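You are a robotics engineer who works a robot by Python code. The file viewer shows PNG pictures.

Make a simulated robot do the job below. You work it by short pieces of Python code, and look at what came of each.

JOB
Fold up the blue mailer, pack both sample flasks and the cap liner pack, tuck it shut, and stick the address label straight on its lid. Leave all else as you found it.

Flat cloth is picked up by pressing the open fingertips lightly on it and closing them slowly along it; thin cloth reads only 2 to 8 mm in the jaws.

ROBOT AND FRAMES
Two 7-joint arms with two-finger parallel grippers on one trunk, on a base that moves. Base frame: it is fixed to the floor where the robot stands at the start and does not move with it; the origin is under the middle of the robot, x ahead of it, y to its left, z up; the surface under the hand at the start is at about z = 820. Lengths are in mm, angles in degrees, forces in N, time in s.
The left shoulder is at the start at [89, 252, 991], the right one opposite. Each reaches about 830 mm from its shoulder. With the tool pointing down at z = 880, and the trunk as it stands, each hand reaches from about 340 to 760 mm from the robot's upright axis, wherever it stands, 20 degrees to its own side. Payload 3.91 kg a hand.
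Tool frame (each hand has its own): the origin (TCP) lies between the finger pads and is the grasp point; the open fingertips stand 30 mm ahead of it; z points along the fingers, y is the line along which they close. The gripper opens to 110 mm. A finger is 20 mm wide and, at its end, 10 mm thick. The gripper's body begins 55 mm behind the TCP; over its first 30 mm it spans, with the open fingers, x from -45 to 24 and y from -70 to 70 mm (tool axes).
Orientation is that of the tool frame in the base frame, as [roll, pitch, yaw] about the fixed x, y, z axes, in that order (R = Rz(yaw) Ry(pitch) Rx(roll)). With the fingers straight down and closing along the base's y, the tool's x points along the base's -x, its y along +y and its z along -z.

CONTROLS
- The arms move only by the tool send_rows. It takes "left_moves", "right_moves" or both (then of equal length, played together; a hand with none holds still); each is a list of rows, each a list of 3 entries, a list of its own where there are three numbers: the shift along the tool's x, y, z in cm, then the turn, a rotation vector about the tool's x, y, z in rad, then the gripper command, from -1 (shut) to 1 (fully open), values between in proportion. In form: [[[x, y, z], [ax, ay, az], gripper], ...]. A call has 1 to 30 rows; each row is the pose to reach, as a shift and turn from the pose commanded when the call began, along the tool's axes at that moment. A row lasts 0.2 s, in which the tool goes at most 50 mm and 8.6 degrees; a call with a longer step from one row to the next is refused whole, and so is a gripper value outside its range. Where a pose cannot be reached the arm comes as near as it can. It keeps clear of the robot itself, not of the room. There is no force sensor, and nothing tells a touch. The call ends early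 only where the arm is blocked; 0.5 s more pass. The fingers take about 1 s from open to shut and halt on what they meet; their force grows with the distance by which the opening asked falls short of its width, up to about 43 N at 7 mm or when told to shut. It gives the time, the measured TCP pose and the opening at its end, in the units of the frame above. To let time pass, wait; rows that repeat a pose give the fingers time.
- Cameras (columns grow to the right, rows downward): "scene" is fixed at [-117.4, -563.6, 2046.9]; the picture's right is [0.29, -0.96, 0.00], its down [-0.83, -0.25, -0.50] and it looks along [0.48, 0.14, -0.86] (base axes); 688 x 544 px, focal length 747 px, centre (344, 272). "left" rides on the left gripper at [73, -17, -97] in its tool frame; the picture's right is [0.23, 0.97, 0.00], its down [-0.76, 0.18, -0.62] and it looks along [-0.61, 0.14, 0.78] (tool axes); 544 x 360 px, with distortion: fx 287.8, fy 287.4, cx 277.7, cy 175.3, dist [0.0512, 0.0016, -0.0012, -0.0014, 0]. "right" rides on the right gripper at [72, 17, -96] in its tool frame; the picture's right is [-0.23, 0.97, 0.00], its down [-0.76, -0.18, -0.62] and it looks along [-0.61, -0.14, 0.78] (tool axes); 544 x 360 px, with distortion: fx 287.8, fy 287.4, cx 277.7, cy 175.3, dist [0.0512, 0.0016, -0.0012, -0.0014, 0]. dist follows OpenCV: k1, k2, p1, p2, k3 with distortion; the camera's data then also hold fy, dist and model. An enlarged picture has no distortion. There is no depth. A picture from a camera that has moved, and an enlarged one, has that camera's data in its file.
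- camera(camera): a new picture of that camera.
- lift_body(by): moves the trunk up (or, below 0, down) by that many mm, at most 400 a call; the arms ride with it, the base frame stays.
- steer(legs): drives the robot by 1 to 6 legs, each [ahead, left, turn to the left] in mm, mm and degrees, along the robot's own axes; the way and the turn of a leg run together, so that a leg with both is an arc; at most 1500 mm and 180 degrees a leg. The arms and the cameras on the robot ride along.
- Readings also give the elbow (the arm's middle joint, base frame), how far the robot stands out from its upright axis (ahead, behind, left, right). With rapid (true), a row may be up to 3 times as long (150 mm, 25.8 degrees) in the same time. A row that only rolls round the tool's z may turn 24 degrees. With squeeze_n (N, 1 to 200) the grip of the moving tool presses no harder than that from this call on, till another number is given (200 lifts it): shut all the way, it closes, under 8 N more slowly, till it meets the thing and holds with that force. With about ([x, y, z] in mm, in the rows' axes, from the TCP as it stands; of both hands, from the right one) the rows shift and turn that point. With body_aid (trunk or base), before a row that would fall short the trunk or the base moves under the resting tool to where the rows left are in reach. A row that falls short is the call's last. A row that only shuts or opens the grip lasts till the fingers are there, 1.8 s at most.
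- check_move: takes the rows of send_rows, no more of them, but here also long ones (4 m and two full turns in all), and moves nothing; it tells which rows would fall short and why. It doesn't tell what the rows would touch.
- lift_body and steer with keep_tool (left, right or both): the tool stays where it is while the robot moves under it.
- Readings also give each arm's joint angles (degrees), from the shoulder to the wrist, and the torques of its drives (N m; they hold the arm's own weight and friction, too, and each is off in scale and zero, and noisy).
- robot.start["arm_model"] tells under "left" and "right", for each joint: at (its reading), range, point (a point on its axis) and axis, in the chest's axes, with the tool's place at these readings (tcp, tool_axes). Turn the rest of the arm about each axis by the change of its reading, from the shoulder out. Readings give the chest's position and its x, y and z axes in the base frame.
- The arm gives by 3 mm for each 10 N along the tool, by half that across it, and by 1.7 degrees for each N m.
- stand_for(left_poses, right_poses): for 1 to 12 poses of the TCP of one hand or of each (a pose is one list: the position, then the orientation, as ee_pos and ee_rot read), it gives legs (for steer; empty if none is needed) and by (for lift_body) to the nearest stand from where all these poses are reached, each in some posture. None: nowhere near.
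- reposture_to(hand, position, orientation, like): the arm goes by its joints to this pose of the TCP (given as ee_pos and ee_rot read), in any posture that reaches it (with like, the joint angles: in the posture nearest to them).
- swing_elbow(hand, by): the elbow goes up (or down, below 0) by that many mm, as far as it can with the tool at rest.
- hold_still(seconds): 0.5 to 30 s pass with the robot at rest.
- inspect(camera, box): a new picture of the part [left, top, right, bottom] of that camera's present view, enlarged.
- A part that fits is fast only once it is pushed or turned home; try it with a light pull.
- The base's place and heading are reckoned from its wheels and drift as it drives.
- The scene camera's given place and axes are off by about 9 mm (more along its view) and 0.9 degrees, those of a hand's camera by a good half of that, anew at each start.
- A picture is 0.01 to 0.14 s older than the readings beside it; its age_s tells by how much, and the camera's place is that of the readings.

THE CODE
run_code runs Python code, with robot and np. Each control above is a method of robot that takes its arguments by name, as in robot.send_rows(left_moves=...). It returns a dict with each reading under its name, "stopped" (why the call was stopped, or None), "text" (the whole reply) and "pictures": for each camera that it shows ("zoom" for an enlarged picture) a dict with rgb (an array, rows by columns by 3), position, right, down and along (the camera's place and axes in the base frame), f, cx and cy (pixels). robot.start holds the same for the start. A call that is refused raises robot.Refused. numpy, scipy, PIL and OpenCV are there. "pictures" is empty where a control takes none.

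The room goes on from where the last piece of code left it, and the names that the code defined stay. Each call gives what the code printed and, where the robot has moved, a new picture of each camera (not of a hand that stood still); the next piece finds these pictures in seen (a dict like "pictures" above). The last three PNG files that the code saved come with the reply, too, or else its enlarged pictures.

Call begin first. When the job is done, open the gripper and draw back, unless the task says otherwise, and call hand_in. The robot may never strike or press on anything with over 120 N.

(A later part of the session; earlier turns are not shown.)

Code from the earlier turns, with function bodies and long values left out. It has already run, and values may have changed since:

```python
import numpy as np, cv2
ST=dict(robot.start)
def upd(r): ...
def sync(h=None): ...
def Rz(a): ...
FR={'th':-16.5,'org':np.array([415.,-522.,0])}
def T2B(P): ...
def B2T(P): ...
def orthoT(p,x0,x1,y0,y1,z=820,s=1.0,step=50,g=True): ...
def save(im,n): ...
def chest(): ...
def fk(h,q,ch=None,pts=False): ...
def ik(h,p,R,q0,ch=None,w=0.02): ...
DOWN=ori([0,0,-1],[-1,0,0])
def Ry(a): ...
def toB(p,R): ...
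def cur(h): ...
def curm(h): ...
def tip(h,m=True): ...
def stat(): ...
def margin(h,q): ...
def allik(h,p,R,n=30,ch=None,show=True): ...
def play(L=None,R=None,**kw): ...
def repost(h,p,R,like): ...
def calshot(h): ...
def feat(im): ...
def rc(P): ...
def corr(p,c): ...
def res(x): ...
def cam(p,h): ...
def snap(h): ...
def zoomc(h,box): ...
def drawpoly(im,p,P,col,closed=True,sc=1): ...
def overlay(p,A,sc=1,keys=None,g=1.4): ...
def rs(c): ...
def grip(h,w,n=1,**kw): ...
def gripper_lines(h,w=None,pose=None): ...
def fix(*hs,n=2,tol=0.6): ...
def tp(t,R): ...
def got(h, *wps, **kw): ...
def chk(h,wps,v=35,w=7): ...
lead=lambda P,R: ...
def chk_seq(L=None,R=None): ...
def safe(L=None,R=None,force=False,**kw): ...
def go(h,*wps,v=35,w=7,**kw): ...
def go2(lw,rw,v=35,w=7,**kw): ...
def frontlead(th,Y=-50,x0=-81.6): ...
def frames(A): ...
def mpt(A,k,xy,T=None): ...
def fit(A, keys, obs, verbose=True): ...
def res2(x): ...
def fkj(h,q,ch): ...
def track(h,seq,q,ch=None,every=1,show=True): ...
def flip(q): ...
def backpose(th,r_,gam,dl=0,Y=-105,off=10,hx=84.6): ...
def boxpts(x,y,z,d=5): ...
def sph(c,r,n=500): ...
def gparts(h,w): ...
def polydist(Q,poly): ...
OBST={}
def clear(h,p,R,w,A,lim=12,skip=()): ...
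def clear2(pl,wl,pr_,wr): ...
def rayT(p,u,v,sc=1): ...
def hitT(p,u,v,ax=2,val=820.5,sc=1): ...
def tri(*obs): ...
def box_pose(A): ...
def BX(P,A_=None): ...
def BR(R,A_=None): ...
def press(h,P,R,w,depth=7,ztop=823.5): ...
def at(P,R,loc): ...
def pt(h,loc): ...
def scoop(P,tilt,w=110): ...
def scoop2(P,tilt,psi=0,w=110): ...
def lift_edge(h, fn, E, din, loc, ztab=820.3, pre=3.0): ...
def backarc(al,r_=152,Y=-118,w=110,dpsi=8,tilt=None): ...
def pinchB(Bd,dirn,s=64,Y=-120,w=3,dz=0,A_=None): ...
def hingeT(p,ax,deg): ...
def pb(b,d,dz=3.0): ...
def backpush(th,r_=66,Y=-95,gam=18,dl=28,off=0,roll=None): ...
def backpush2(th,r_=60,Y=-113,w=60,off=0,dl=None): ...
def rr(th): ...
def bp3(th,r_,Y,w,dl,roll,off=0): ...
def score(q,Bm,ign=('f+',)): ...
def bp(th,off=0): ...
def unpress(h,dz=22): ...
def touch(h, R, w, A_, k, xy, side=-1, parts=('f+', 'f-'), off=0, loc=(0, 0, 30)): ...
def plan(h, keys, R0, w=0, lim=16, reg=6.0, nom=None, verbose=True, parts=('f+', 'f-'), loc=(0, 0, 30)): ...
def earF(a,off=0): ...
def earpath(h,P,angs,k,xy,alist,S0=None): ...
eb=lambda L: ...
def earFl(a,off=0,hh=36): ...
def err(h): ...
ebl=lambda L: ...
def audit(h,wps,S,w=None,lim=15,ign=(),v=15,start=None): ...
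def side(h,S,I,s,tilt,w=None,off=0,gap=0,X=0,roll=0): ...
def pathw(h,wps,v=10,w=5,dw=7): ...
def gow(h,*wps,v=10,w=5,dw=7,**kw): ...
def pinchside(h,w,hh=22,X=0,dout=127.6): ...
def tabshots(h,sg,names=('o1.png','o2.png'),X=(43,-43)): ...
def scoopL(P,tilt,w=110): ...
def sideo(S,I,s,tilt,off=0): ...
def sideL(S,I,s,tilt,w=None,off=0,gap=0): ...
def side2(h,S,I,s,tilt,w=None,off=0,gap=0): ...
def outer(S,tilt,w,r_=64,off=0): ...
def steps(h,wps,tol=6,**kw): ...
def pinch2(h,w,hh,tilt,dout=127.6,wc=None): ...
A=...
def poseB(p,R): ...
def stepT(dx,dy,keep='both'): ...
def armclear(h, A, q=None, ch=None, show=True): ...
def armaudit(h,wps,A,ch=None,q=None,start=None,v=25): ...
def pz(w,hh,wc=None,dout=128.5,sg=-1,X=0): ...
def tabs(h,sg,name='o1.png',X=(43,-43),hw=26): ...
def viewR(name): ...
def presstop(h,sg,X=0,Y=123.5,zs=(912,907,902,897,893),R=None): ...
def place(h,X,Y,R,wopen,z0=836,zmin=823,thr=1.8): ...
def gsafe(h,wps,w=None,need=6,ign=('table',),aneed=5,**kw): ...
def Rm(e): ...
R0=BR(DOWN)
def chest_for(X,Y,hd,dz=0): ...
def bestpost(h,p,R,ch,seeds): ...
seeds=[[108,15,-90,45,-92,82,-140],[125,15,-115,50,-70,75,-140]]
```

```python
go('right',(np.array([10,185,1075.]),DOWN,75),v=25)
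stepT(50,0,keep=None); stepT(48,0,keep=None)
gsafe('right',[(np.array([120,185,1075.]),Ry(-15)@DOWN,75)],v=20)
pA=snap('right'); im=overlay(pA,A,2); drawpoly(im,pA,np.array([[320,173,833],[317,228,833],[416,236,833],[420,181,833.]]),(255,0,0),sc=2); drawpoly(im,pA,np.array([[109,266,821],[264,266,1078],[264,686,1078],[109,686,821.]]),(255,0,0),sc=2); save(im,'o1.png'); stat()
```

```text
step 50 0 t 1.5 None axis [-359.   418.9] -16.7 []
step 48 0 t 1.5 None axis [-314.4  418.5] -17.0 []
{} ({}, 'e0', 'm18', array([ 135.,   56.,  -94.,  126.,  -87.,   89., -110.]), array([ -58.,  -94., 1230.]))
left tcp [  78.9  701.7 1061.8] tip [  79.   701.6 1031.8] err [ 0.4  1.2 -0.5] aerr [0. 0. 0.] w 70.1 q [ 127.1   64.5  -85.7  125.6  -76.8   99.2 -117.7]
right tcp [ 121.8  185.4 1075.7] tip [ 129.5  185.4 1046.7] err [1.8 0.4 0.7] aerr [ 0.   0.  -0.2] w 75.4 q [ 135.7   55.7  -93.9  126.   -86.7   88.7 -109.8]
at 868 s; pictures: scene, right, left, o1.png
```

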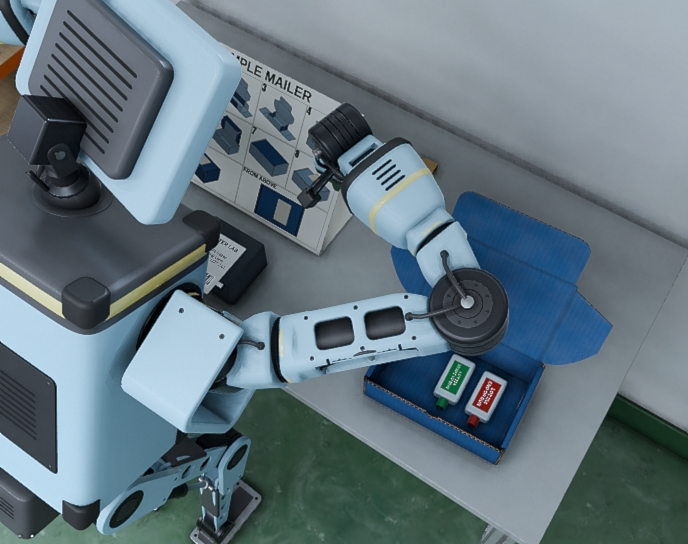

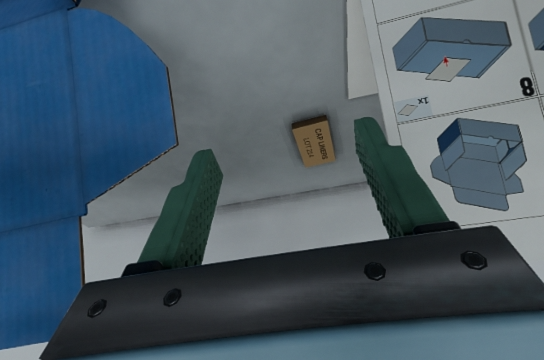

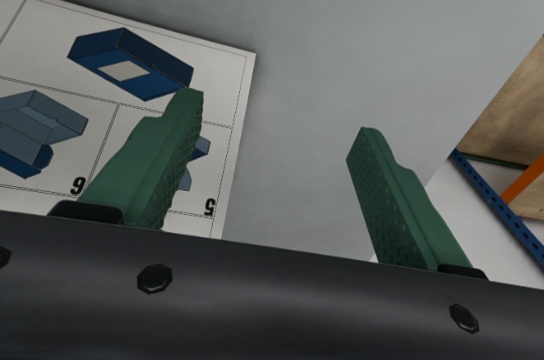

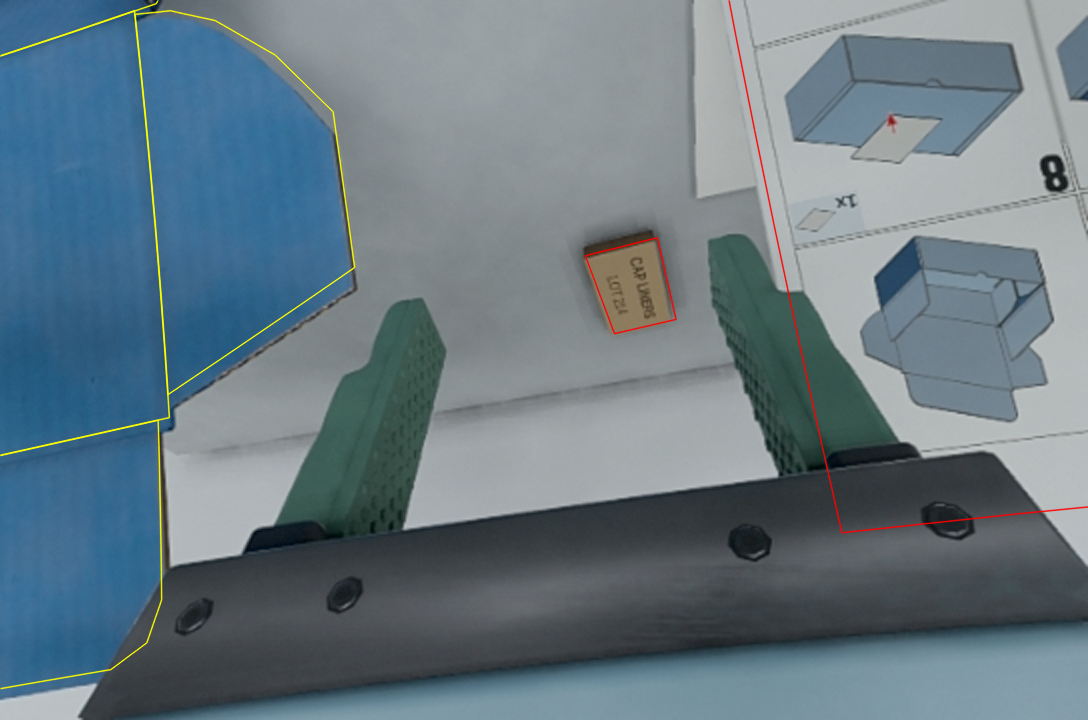

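```python
Rq=Rz(4.3)@Ry(-3)@DOWN; Pq=np.array([355,203.3,0])
gsafe('right',[(np.array([240,178,1060.]),Ry(-8)@DOWN,75),(tp([345,185,965],Rq),Rq,75)],v=20,need=15,aneed=20)
print(B2T(np.array(ST['right_elbow'])),armclear('right',A), ST['chest position'])
wps=[(tp(Pq+[0,0,900],Rq),Rq,78),(tp(Pq+[0,0,858],Rq),Rq,78)]
print(audit('right',wps,A,lim=40),armaudit('right',wps,A))
```

```text
{'body:card': 15} ({'fore:T': 48}, 'e0', 'm19', array([ 121.,   25.,  -98.,   58.,  -83.,   86., -153.]), array([  56.,   48., 1188.]))
[  54.9   51.8 1183.7] {'fore:T': 51} [251.7, -26.5, 1171.3]
{'cam:card': 32, 'f+:table': 37, 'f-:table': 37} ({'fore:T': 29, 'fore:card': 30, 'fore:L': 45, 'fore:Dl': 39, 'upper:T': 68}, 'e0', 'm17', array([ 109.,   20.,  -98.,   49.,  -89.,   77., -155.]), array([  65.,   81., 1131.]))
at 871 s; pictures: scene, right
```

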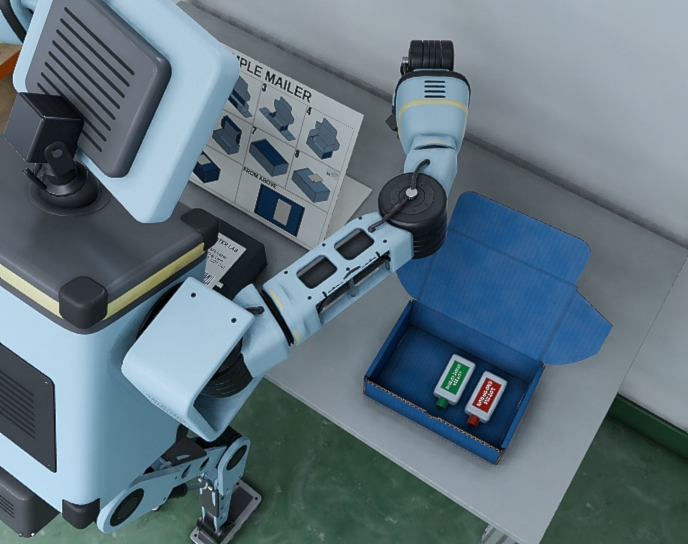

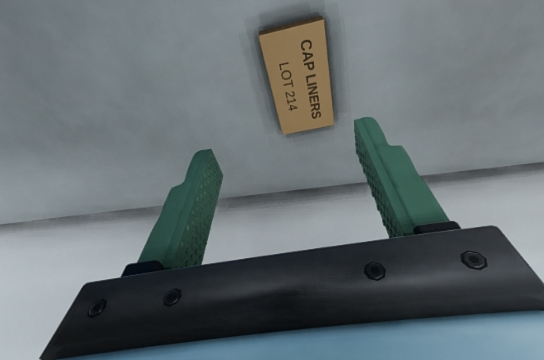

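```python
pB=snap('right')
gsafe('right',wps[:1],v=15,need=15,aneed=20)
r=robot.swing_elbow(hand='right',by=25); upd(r); sync('right')
gsafe('right',wps[1:],v=12,need=15,aneed=20); fix('right')
print(B2T(np.array(ST['right_elbow'])),armclear('right',A))
pC=snap('right'); save(np.hstack([orthoT(q,300,440,150,260,z=833,s=4,step=20) for q in (pB,pC)]),'o1.png')
```

```text
{} ({'fore:T': 36, 'fore:card': 42, 'fore:L': 63, 'fore:Dl': 65}, 'e0', 'm18', array([ 113.,   21.,  -98.,   51.,  -87.,   81., -154.]), array([  65.,   75., 1154.]))
{} ({'fore:L': 53, 'fore:T': 33, 'fore:Dl': 48, 'fore:card': 30}, 'e0', 'm17', array([ 112.,   19., -105.,   48.,  -82.,   74., -155.]), array([  66.,   85., 1144.]))
[  67.1   88.4 1153.7] {'fore:L': 62, 'fore:T': 40, 'fore:Dl': 58, 'fore:card': 29}
at 876 s; pictures: scene, right, o1.png
```

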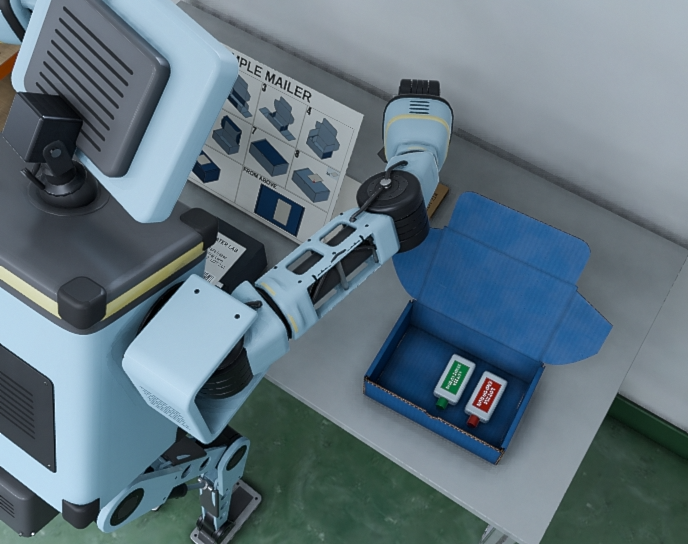

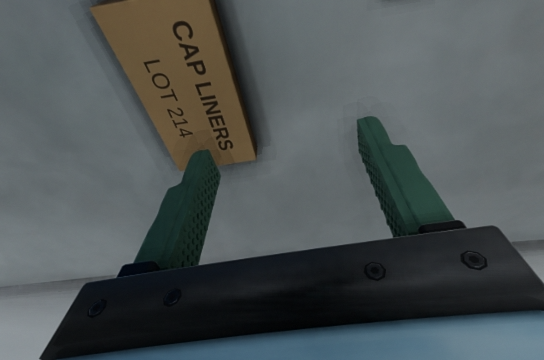

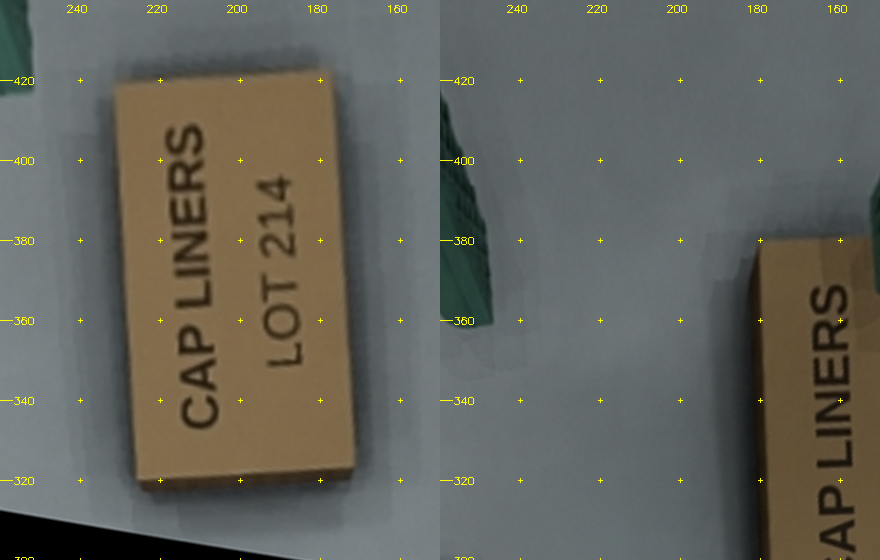

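```python
stat(); print(Pq, wps)
ps=zoomc('scene',[340,70,500,250]); save(ps['rgb'],'o1.png')
pC=snap('right'); save(orthoT(pC,260,440,100,280,z=833,s=4,step=20),'o2.png')
```

```text
left tcp [  79.1  701.7 1061.7] tip [  79.2  701.7 1031.7] err [ 0.6  1.2 -0.6] aerr [0. 0. 0.] w 70.1 q [ 125.9   64.5  -86.6  125.6  -77.8   98.3 -118. ]
right tcp [353.1 203.9 888.9] tip [354.4 204.  858.9] err [-0.3  0.7  0.9] aerr [-0.   0.5  0.1] w 78.5 q [ 114.6   17.5 -112.3   47.8  -75.4   71.7 -156.5]
[355.  203.3   0. ] [(array([353.4, 203.2, 930. ]), array([[-1. , -0.1,  0.1],
       [-0.1,  1. ,  0. ],
       [-0.1,  0. , -1. ]]), 78), (array([353.4, 203.2, 888. ]), array([[-1. , -0.1,  0.1],
       [-0.1,  1. ,  0. ],
       [-0.1,  0. , -1. ]]), 78)]
at 876 s; pictures: o1.png, o2.png
```

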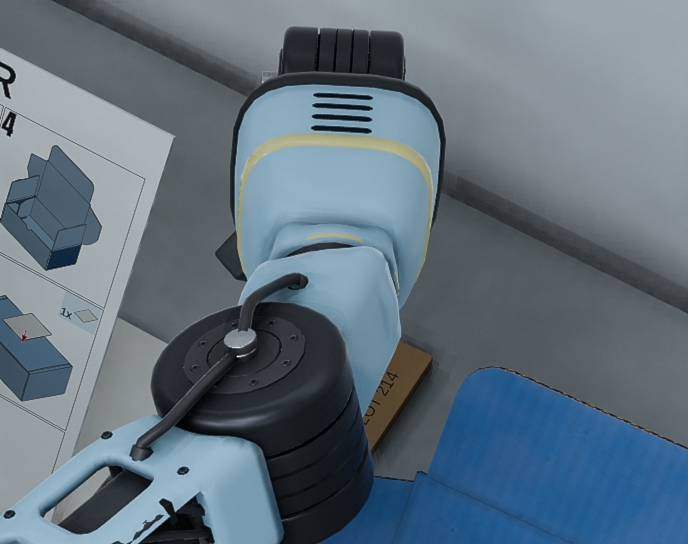

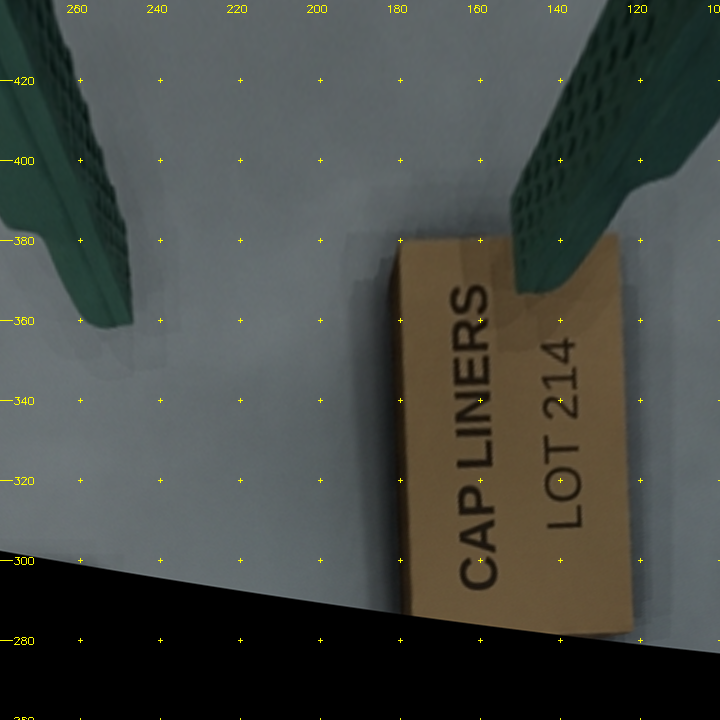

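```python
A.update(L=-21)
Rq=Rz(2)@DOWN; Pq=np.array([334,151,0])
b=ST['robot x, y, heading']; print(B2T(np.array([b[0],b[1],0])), ST['chest position'])
seeds=[ST['right_joint angles'],[125,15,-130,50,-60,70,-150]]
for st in ((-314,418,0,25),(-330,418,0,25),(-330,470,0,25),(-320,500,0,25),(-314,530,0,25)):
    P=tp(Pq+[0,0,824],Rq); print(st,clear('right',P,Rq,78,A,lim=40))
    for x in bestpost('right',P,Rq,chest_for(*st),seeds): print('    ',x)
```

```text
[-314.1  418.5    0. ] [250.2, -27.1, 1172.0]
(-314, 418, 0, 25) {'f+:table': 4, 'f-:table': 4}
     (-6, array([ 114.,   25., -113.,   52.,  -76.,   70., -157.]), array([  58.,   52., 1140.]), {'upper:T': 65, 'fore:L': 17, 'fore:T': -6, 'fore:Dl': 20}, 15)
     (6, array([ 120.,   21., -130.,   52.,  -61.,   64., -159.]), array([  64.,   67., 1167.]), {'fore:L': 36, 'fore:T': 6, 'fore:Dl': 39}, 13)
(-330, 418, 0, 25) {'f+:table': 4, 'f-:table': 4}
     (8, array([ 112.,   21., -112.,   43.,  -75.,   72., -161.]), array([  48.,   74., 1132.]), {'fore:L': 22, 'fore:T': 8, 'fore:Dl': 19}, 11)
     (16, array([ 117.,   18., -128.,   43.,  -59.,   67., -164.]), array([  53.,   85., 1152.]), {'fore:L': 36, 'fore:T': 16, 'fore:Dl': 34}, 8)
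(-330, 470, 0, 25) {'f+:table': 4, 'f-:table': 4}
     (24, array([ 112.,   25., -112.,   41.,  -74.,   72., -167.]), array([  41.,  104., 1130.]), {'fore:L': 37, 'fore:T': 28, 'fore:Dl': 24, 'fore:card': 67}, 5)
     (34, array([ 117.,   22., -128.,   41.,  -59.,   67., -170.]), array([  46.,  114., 1149.]), {'fore:L': 48, 'fore:T': 34, 'fore:Dl': 37, 'fore:card': 65}, 2)
(-320, 500, 0, 25) {'f+:table': 4, 'f-:table': 4}
     (27, array([ 112.,   29., -112.,   45.,  -74.,   72., -168.]), array([  42.,  110., 1134.]), {'fore:L': 41, 'fore:T': 31, 'fore:Dl': 27, 'fore:card': 66}, 4)
     (35, array([ 116.,   27., -125.,   45.,  -64.,   67., -170.]), array([  46.,  117., 1150.]), {'fore:L': 50, 'fore:T': 35, 'fore:Dl': 38, 'fore:card': 64}, 2)
(-314, 530, 0, 25) {'f+:table': 4, 'f-:table': 4}
     (21, array([ 109.,   33., -102.,   46.,  -83.,   75., -170.]), array([  36.,  119., 1120.]), {'fore:L': 42, 'fore:T': 37, 'fore:Dl': 21, 'fore:card': 64}, 2)
     (24, array([ 110.,   33., -106.,   46.,  -80.,   74., -170.]), array([  37.,  120., 1126.]), {'fore:L': 44, 'fore:T': 37, 'fore:Dl': 24, 'fore:card': 63}, 2)
at 876 s; pictures: none, as the robot has not moved
```

```python
got('right',([350,190,930],Rq,78),v=15)
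stepT(-10,58,keep='right')
Rq2=Rz(-178)@DOWN
gsafe('right',[(tp([345,165,925],Rz(-88)@DOWN),Rz(-88)@DOWN,78)],v=15,w=None,need=15,aneed=15)
gsafe('right',[(tp(Pq+[0,0,900],Rq2),Rq2,78)],v=15,need=15,aneed=15)
print(B2T(np.array(ST['right_elbow'])),armclear('right',A)); stat()
pC=snap('right'); save(orthoT(pC,260,440,70,250,z=833,s=4,step=20),'o2.png')
```

```text
step -10 58 t 2.2 None axis [-323.2  475.7] -17.0 []
{'cam:card': 9} ({'fore:T': 48, 'fore:card': 63}, 'e0', 'm16', array([ 116.,   26., -101.,   45.,  -81.,   84.,  -74.]), array([  44.,  101., 1170.]))
Traceback (most recent call last):
  File "code155", line 4, in <module>
    gsafe('right',[(tp([345,165,925],Rz(-88)@DOWN),Rz(-88)@DOWN,78)],v=15,w=None,need=15,aneed=15)
    ~~~~~^^^^^^^^^^^^^^^^^^^^^^^^^^^^^^^^^^^^^^^^^^^^^^^^^^^^^^^^^^^^^^^^^^^^^^^^^^^^^^^^^^^^^^^^^
  File "code139", line 4, in gsafe
    if bad: raise RuntimeError('too close: %s'%bad)
            ^^^^^^^^^^^^^^^^^^^^^^^^^^^^^^^^^^^^^^^
RuntimeError: too close: ['cam:card']
at 880 s; pictures: scene, right, left
```

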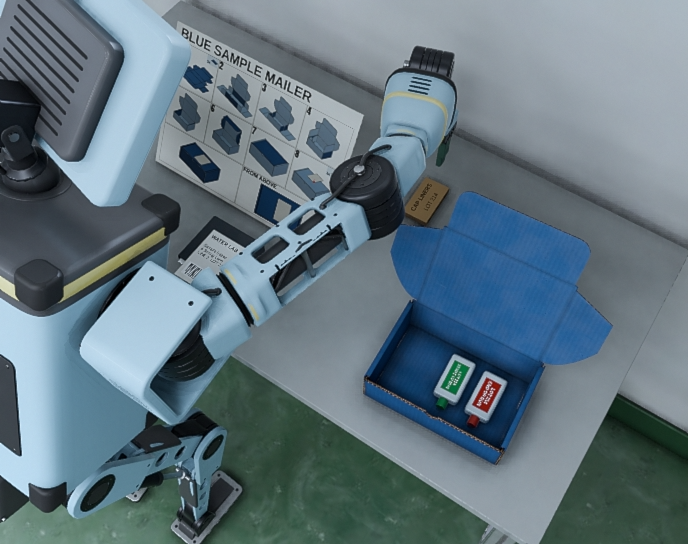

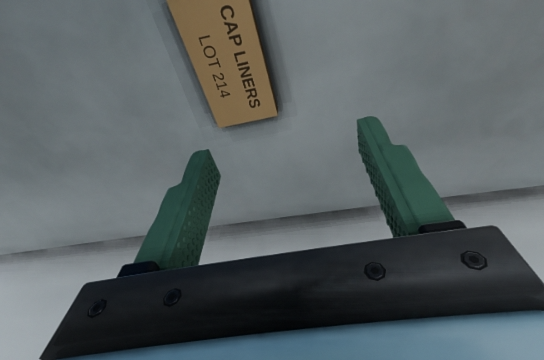

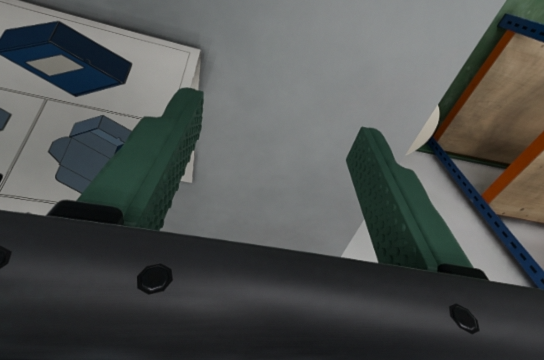

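```python
gsafe('right',[(tp([345,148,925],Rq),Rq,78),(tp([345,148,925],Rz(-88)@DOWN),Rz(-88)@DOWN,78)],v=15,need=15,aneed=15)
gsafe('right',[(tp(Pq+[0,0,900],Rq2),Rq2,78)],v=15,need=15,aneed=15)
print(B2T(np.array(ST['right_elbow'])),armclear('right',A)); stat()
pC=snap('right'); save(orthoT(pC,260,440,70,250,z=833,s=4,step=20),'o2.png')
```

```text
{} ({'fore:T': 39}, 'e0', 'm5', array([ 116.,   27., -100.,   44.,  -82.,   85.,  -77.]), array([  42.,   95., 1168.]))
{} ({'fore:T': 27, 'fore:L': 60, 'fore:Dl': 63}, 'e0', 'm33', array([ 115.,   30., -102.,   49.,  -82.,   82.,   17.]), array([  36.,   82., 1160.]))
[  41.4   94.1 1187.3] {'fore:T': 41}
left tcp [  70.4  759.6 1061.7] tip [  70.5  759.6 1031.7] err [-0.2 -0.2  0.1] aerr [0. 0. 0.] w 70.1 q [ 125.8   64.5  -86.6  125.6  -77.8   98.2 -118. ]
right tcp [334.6 151.8 929.8] tip [334.5 151.8 899.8] err [ 0.6  0.8 -0.2] aerr [-0.   0.1 -0.2] w 78.5 q [ 121.7   26.8 -121.5   48.6  -65.6   74.3   14.4]
at 887 s; pictures: scene, right, o2.png
```

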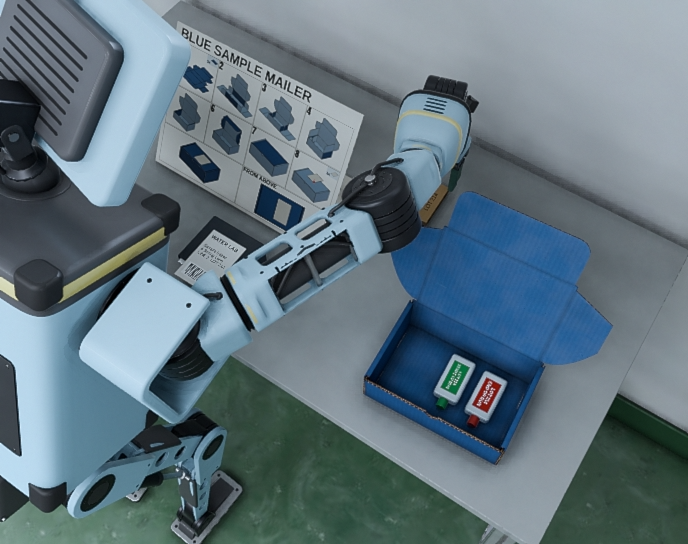

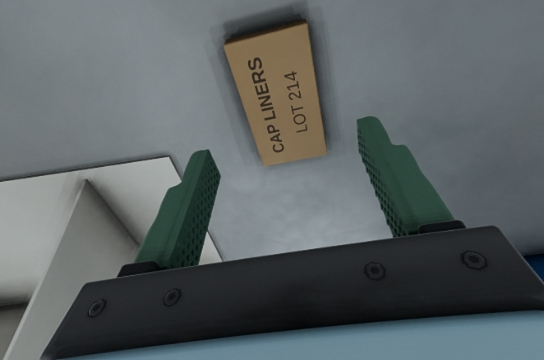

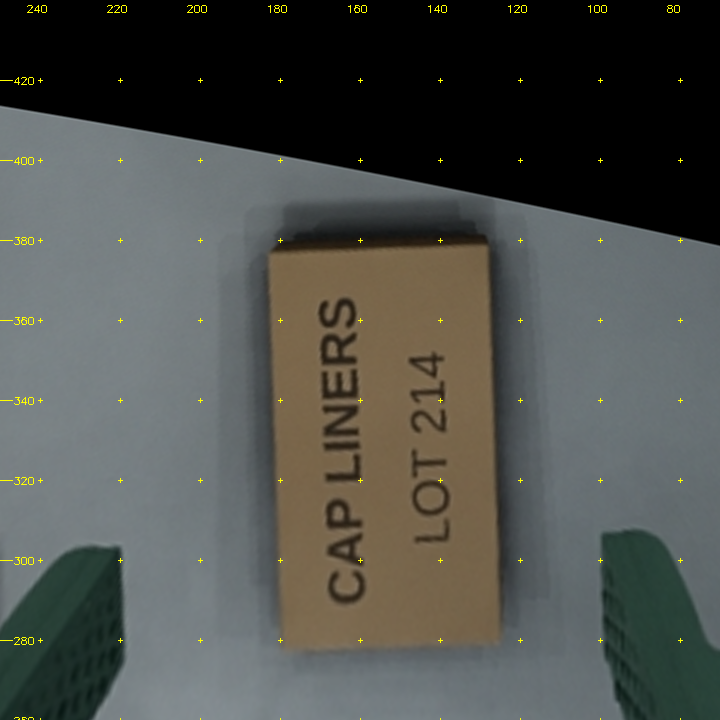

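```python
Pq=np.array([330,153,0])
gsafe('right',[(tp(Pq+[0,0,846],Rq2),Rq2,80)],v=12,need=15,aneed=15); fix('right')
print(B2T(np.array(ST['right_elbow'])),armclear('right',A)); print(err('right'))
```

```text
{} ({'fore:L': 41, 'fore:T': 22, 'fore:Dl': 37, 'fore:card': 65}, 'e0', 'm30', array([ 113.,   28., -110.,   48.,  -76.,   74.,   16.]), array([  39.,   89., 1146.]))
[  42.8   97.4 1164.2] {'fore:L': 52, 'fore:T': 27, 'fore:Dl': 49, 'fore:card': 65}
[-1.6  0.3  0.6]
at 889 s; pictures: scene, right
```

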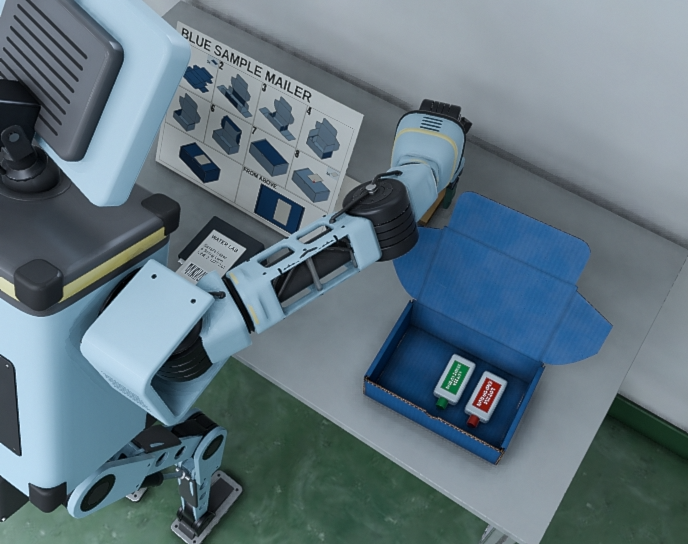

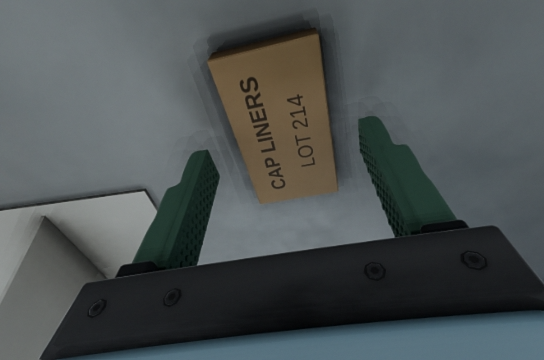

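```python
gsafe('right',[(tp(Pq+[0,0,825],Rq2),Rq2,80)],v=6,need=15,aneed=12); print(tip('right'),armclear('right',A))
grip('right',0,1,squeeze_n=15); grip('right',0,2); print('w',ST['right_grip_width'],tip('right'))
got('right',(Pq+[0,0,850],Rq2,0),v=8); gsafe('right',[(tp([340,150,925],Rq2),Rq2,0)],w=56,v=15); stat()
```

```text
{'f+:table': 4, 'f-:table': 4} ({'fore:L': 39, 'fore:T': 26, 'fore:Dl': 30, 'fore:card': 66}, 'e0', 'm31', array([ 112.,   26., -116.,   46.,  -71.,   70.,   14.]), array([  42.,   99., 1142.]))
[329.7 152.1 824.5] {'fore:L': 42, 'fore:T': 27, 'fore:Dl': 34, 'fore:card': 66}
w 53.9 [329.7 152.2 824.6]
{} ({'fore:L': 57, 'fore:T': 28, 'fore:Dl': 57, 'fore:card': 68}, 'e0', 'm31', array([ 119.,   28., -107.,   46.,  -76.,   82.,   15.]), array([  39.,   91., 1181.]))
left tcp [  70.4  759.8 1061.6] tip [  70.5  759.7 1031.6] err [-0.1 -0.   0. ] aerr [0. 0. 0.] w 70.1 q [ 125.8   64.5  -86.6  125.6  -77.8   98.2 -118. ]
right tcp [339.1 150.  954.8] tip [339.1 150.  924.8] err [-0.9 -0.  -0.2] aerr [ 0.1 -0.1  0. ] w 53.9 q [ 123.    26.7 -119.    47.   -66.6   77.7   13.3]
at 896 s; pictures: scene, right
```

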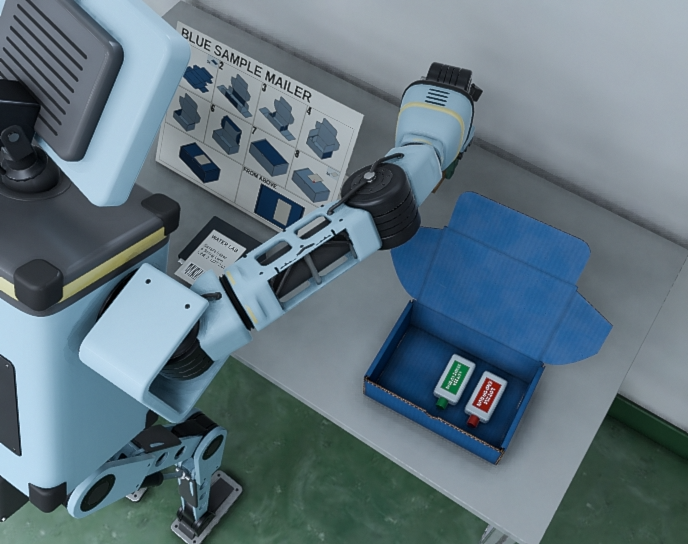

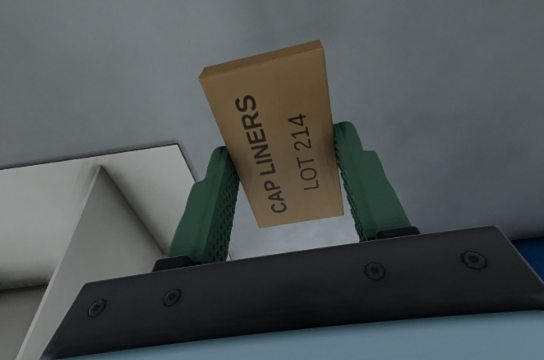

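```python
gsafe('right',[(tp([325,165,1030],Rq2),Rq2,0),(tp([200,180,1045],Rq2),Rq2,0),(tp([80,180,1040],Rq2),Rq2,0)],w=56,v=20,need=15,aneed=15)
stepT(-110,0,keep=None)
p,R=cur('right'); go('right',(p,Rz(-90)@DOWN,0),v=20,w=7); go('right',(p,R0,0),v=20,w=7)
print(cur('right')[0],cur('left')[0])
stepT(0,-250,keep=None)
stat(); print(B2T(np.array(ST['right_elbow'])),armclear('right',A))
```

```text
{} ({'fore:T': 57}, 'e0', 'm20', array([136.,  64., -98., 122., -76.,  95.,  56.]), array([-107.,  -63., 1226.]))
step -110 0 t 1.7 None axis [-428.6  471.5] -16.5 []
[ -24.6  183.2 1069. ] [ -36.2  760.3 1062. ]
step 0 -250 t 2.9 None axis [-435.5  225.2] -17.3 []
left tcp [ -38.6  504.2 1061.2] tip [ -38.5  504.2 1031.2] err [0. 0. 0.] aerr [0. 0. 0.] w 70.1 q [ 125.4   64.5  -86.9  125.6  -78.1   98.  -118. ]
right tcp [ -32.1  -73.  1069.1] tip [ -32.1  -73.  1039.1] err [0. 0. 0.] aerr [0. 0. 0.] w 53.9 q [ 138.9   63.4 -102.   122.1  -75.1   93.  -125.5]
[-223.  -315.8 1237. ] {}
at 912 s; pictures: scene, right, left
```

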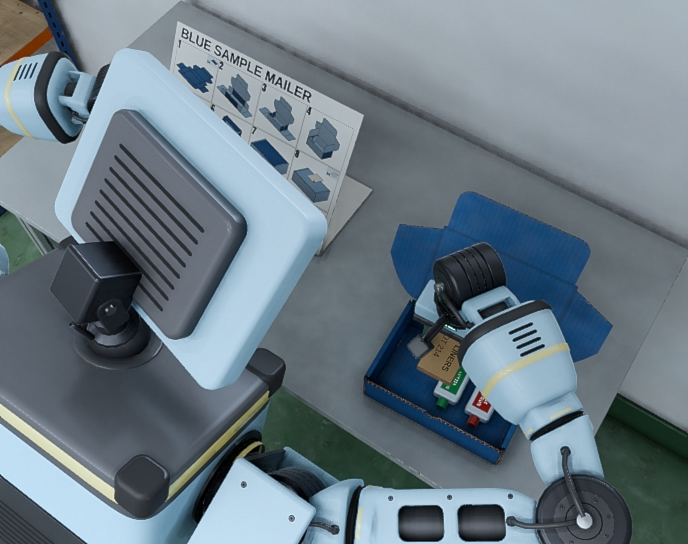

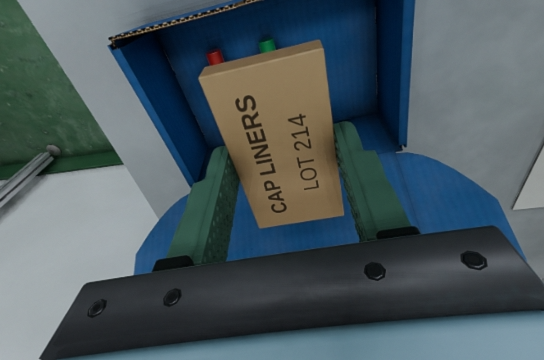

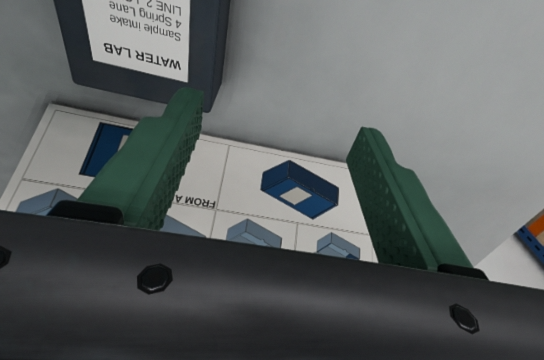

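```python
p1=snap('right'); save(overlay(p1,A,2,keys=('bot','F','B','Il','Ir','L','Dl','Dr')),'o1.png')
gsafe('right',[(tp(BX([10,66,955]),R0),R0,0)],w=56,v=20); fix('right')
p2=snap('right'); save(overlay(p2,A,2,keys=('bot','F','B','Il','Ir','L')),'o2.png')
```

```text
{} ({}, 'e0', 'm23', array([ 124.,   52., -101.,  117.,  -85.,   85., -120.]), array([-159., -275., 1202.]))
at 914 s; pictures: scene, right, o1.png, o2.png
```

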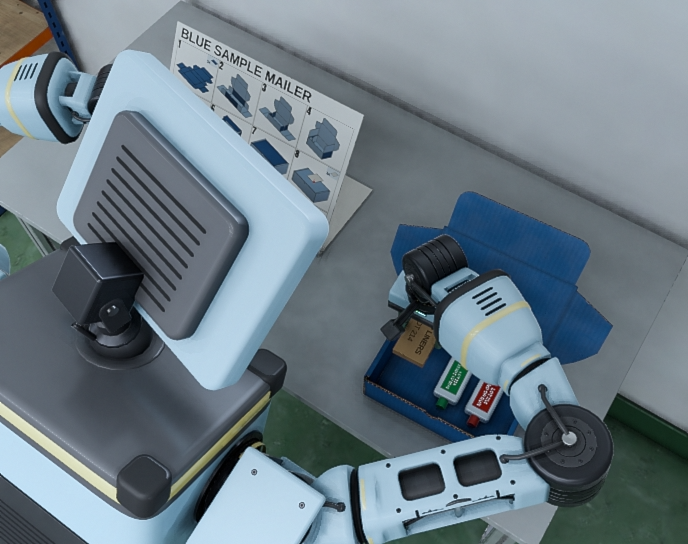

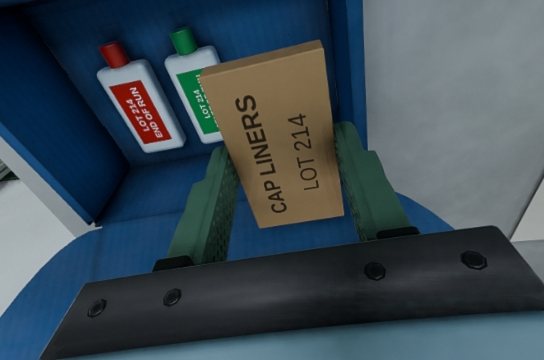

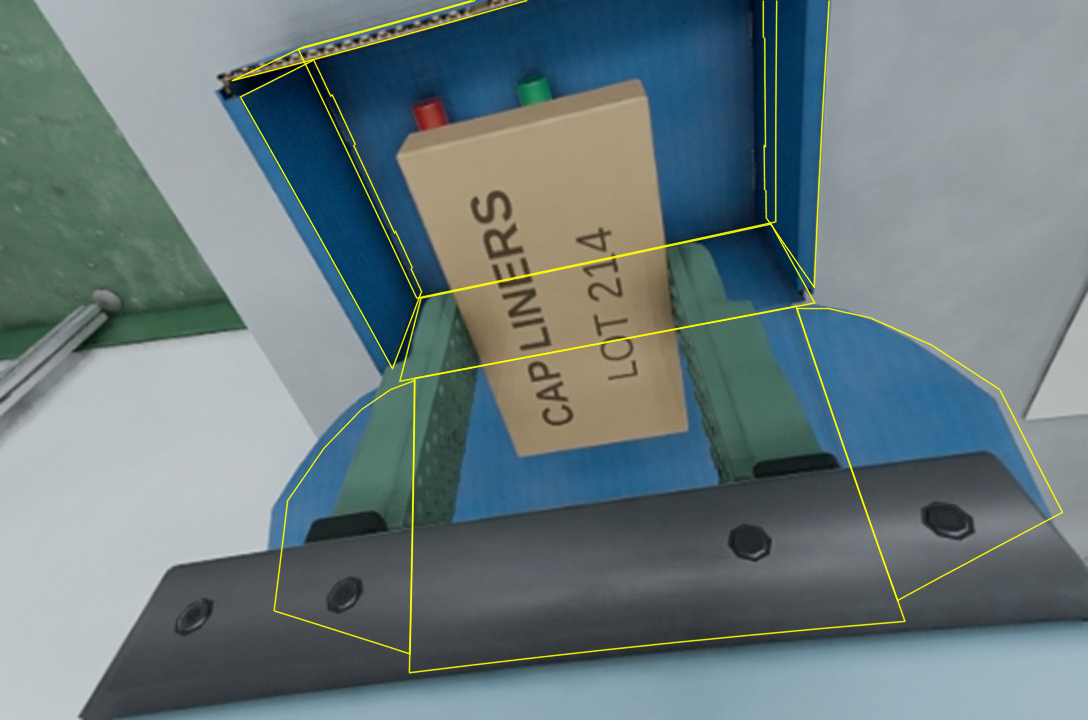

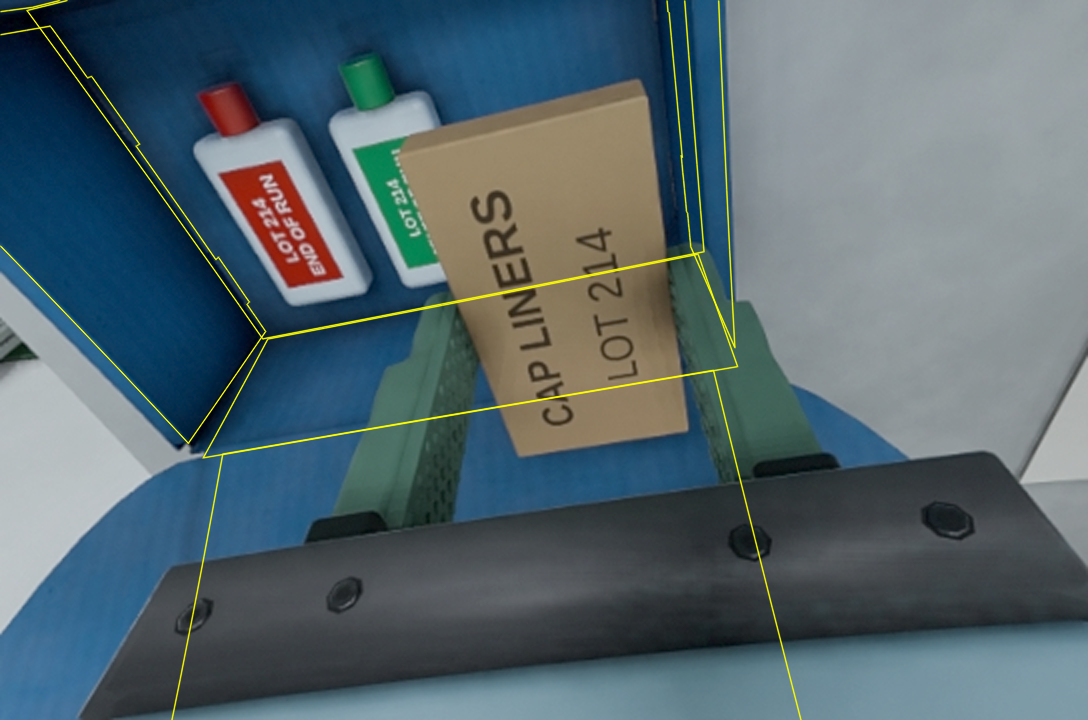

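```python
A.update(x=-1,y=-86.0,yaw=3.4); R0=BR(DOWN)
save(overlay(p2,A,2,keys=('bot','F','B','Il','Ir','L')),'o2.png')
place('right',10,64,R0,62,z0=834,zmin=824,thr=2.4)
p2=snap('right'); save(overlay(p2,A,2,keys=('bot','F','B','Il','Ir','L')),'o1.png')
```

```text
{'f+:EBl': 8, 'f+:Ml': 9, 'f+:Il': 9, 'f+:EFl': 9, 'f+:bot': 10, 'f-:bot': 10, 'body:Sl': 12, 'body:Ml': 11, 'body:Il': 12}
832 831.2 [ 0.6  0.5 -0.8]
830 828.3 [ 1.   0.6 -1.7]
828 826.9 [ 1.1  1.1 -1.1]
826 826.9 [1.1 1.1 0.9]
824 826.8 [1.1 1.1 2.8]
at 926 s; pictures: scene, right, o2.png, o1.png
```

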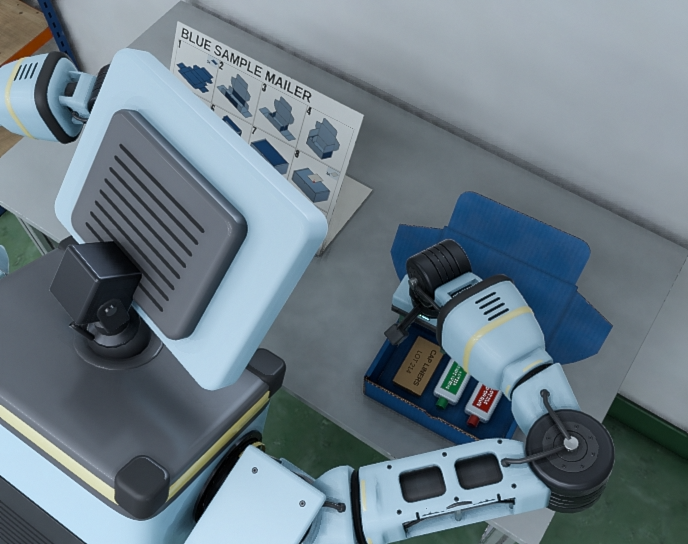

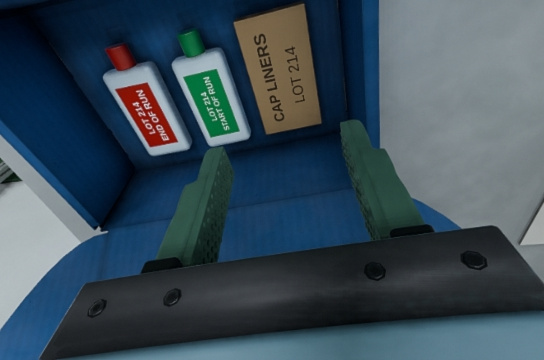

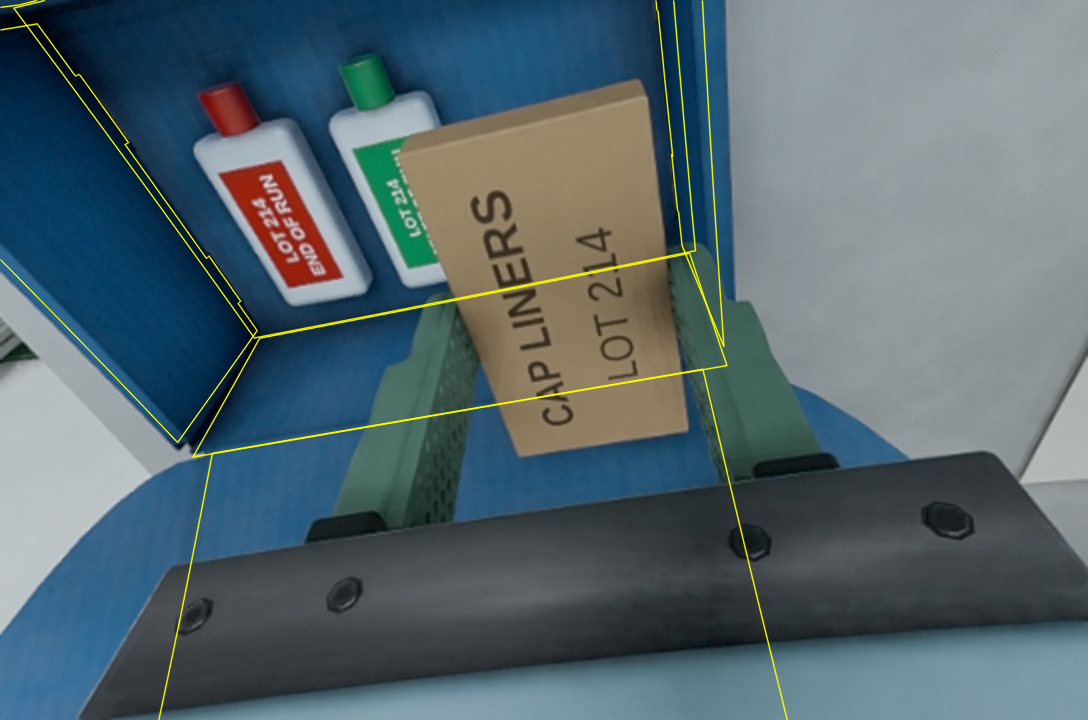

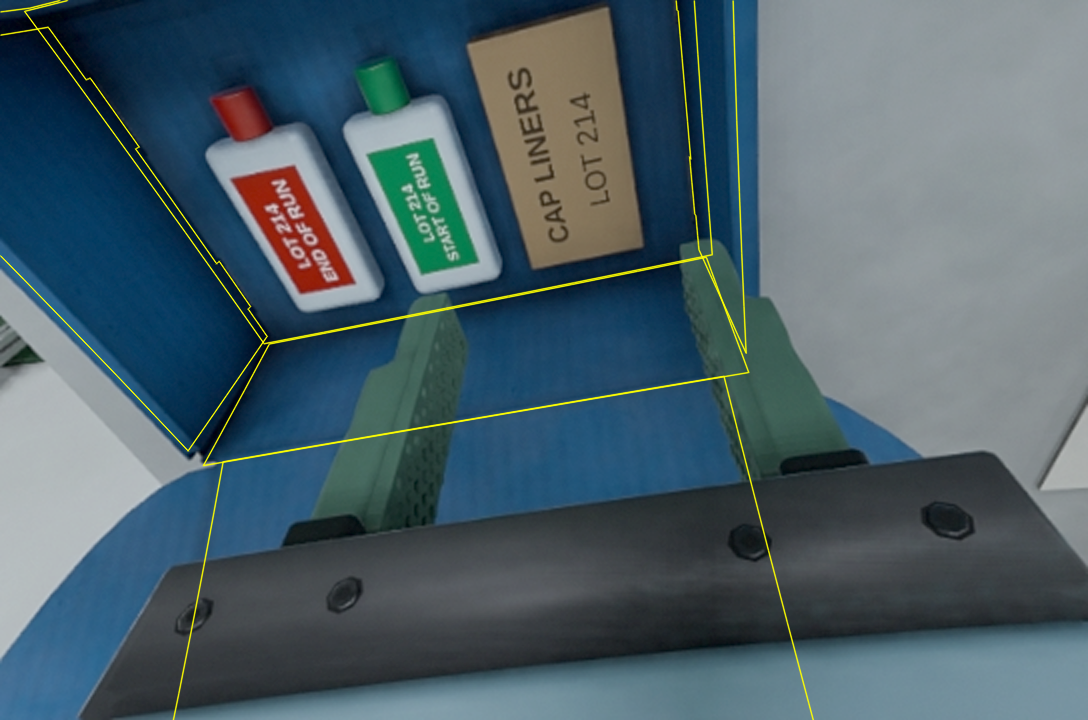

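```python
gsafe('right',[(BX([-20,0,1040]),R0,110)],v=25)
Rv=BR(Ry(-42)@DOWN)
gsafe('right',[(BX([-25,-20,1075]),Rv,110)],v=25)
p1=snap('right'); save(overlay(p1,A,2,keys=('bot','B','L','T','Dl','Dr')),'o1.png')
ps=zoomc('scene',[350,170,650,480]); save(overlay(ps,A,1,keys=('bot','B','F','L','T','Dl','Dr')),'o2.png')
```

```text
{} ({}, 'e0', 'm23', array([ 131.,   65.,  -99.,  121.,  -80.,   92., -129.]), array([-222., -321., 1213.]))
{} ({}, 'e11', 'm0', array([ 122.,   86.,  -87.,  144., -115.,   73., -121.]), array([-334., -361., 1177.]))
at 929 s; pictures: scene, right, o1.png, o2.png
```

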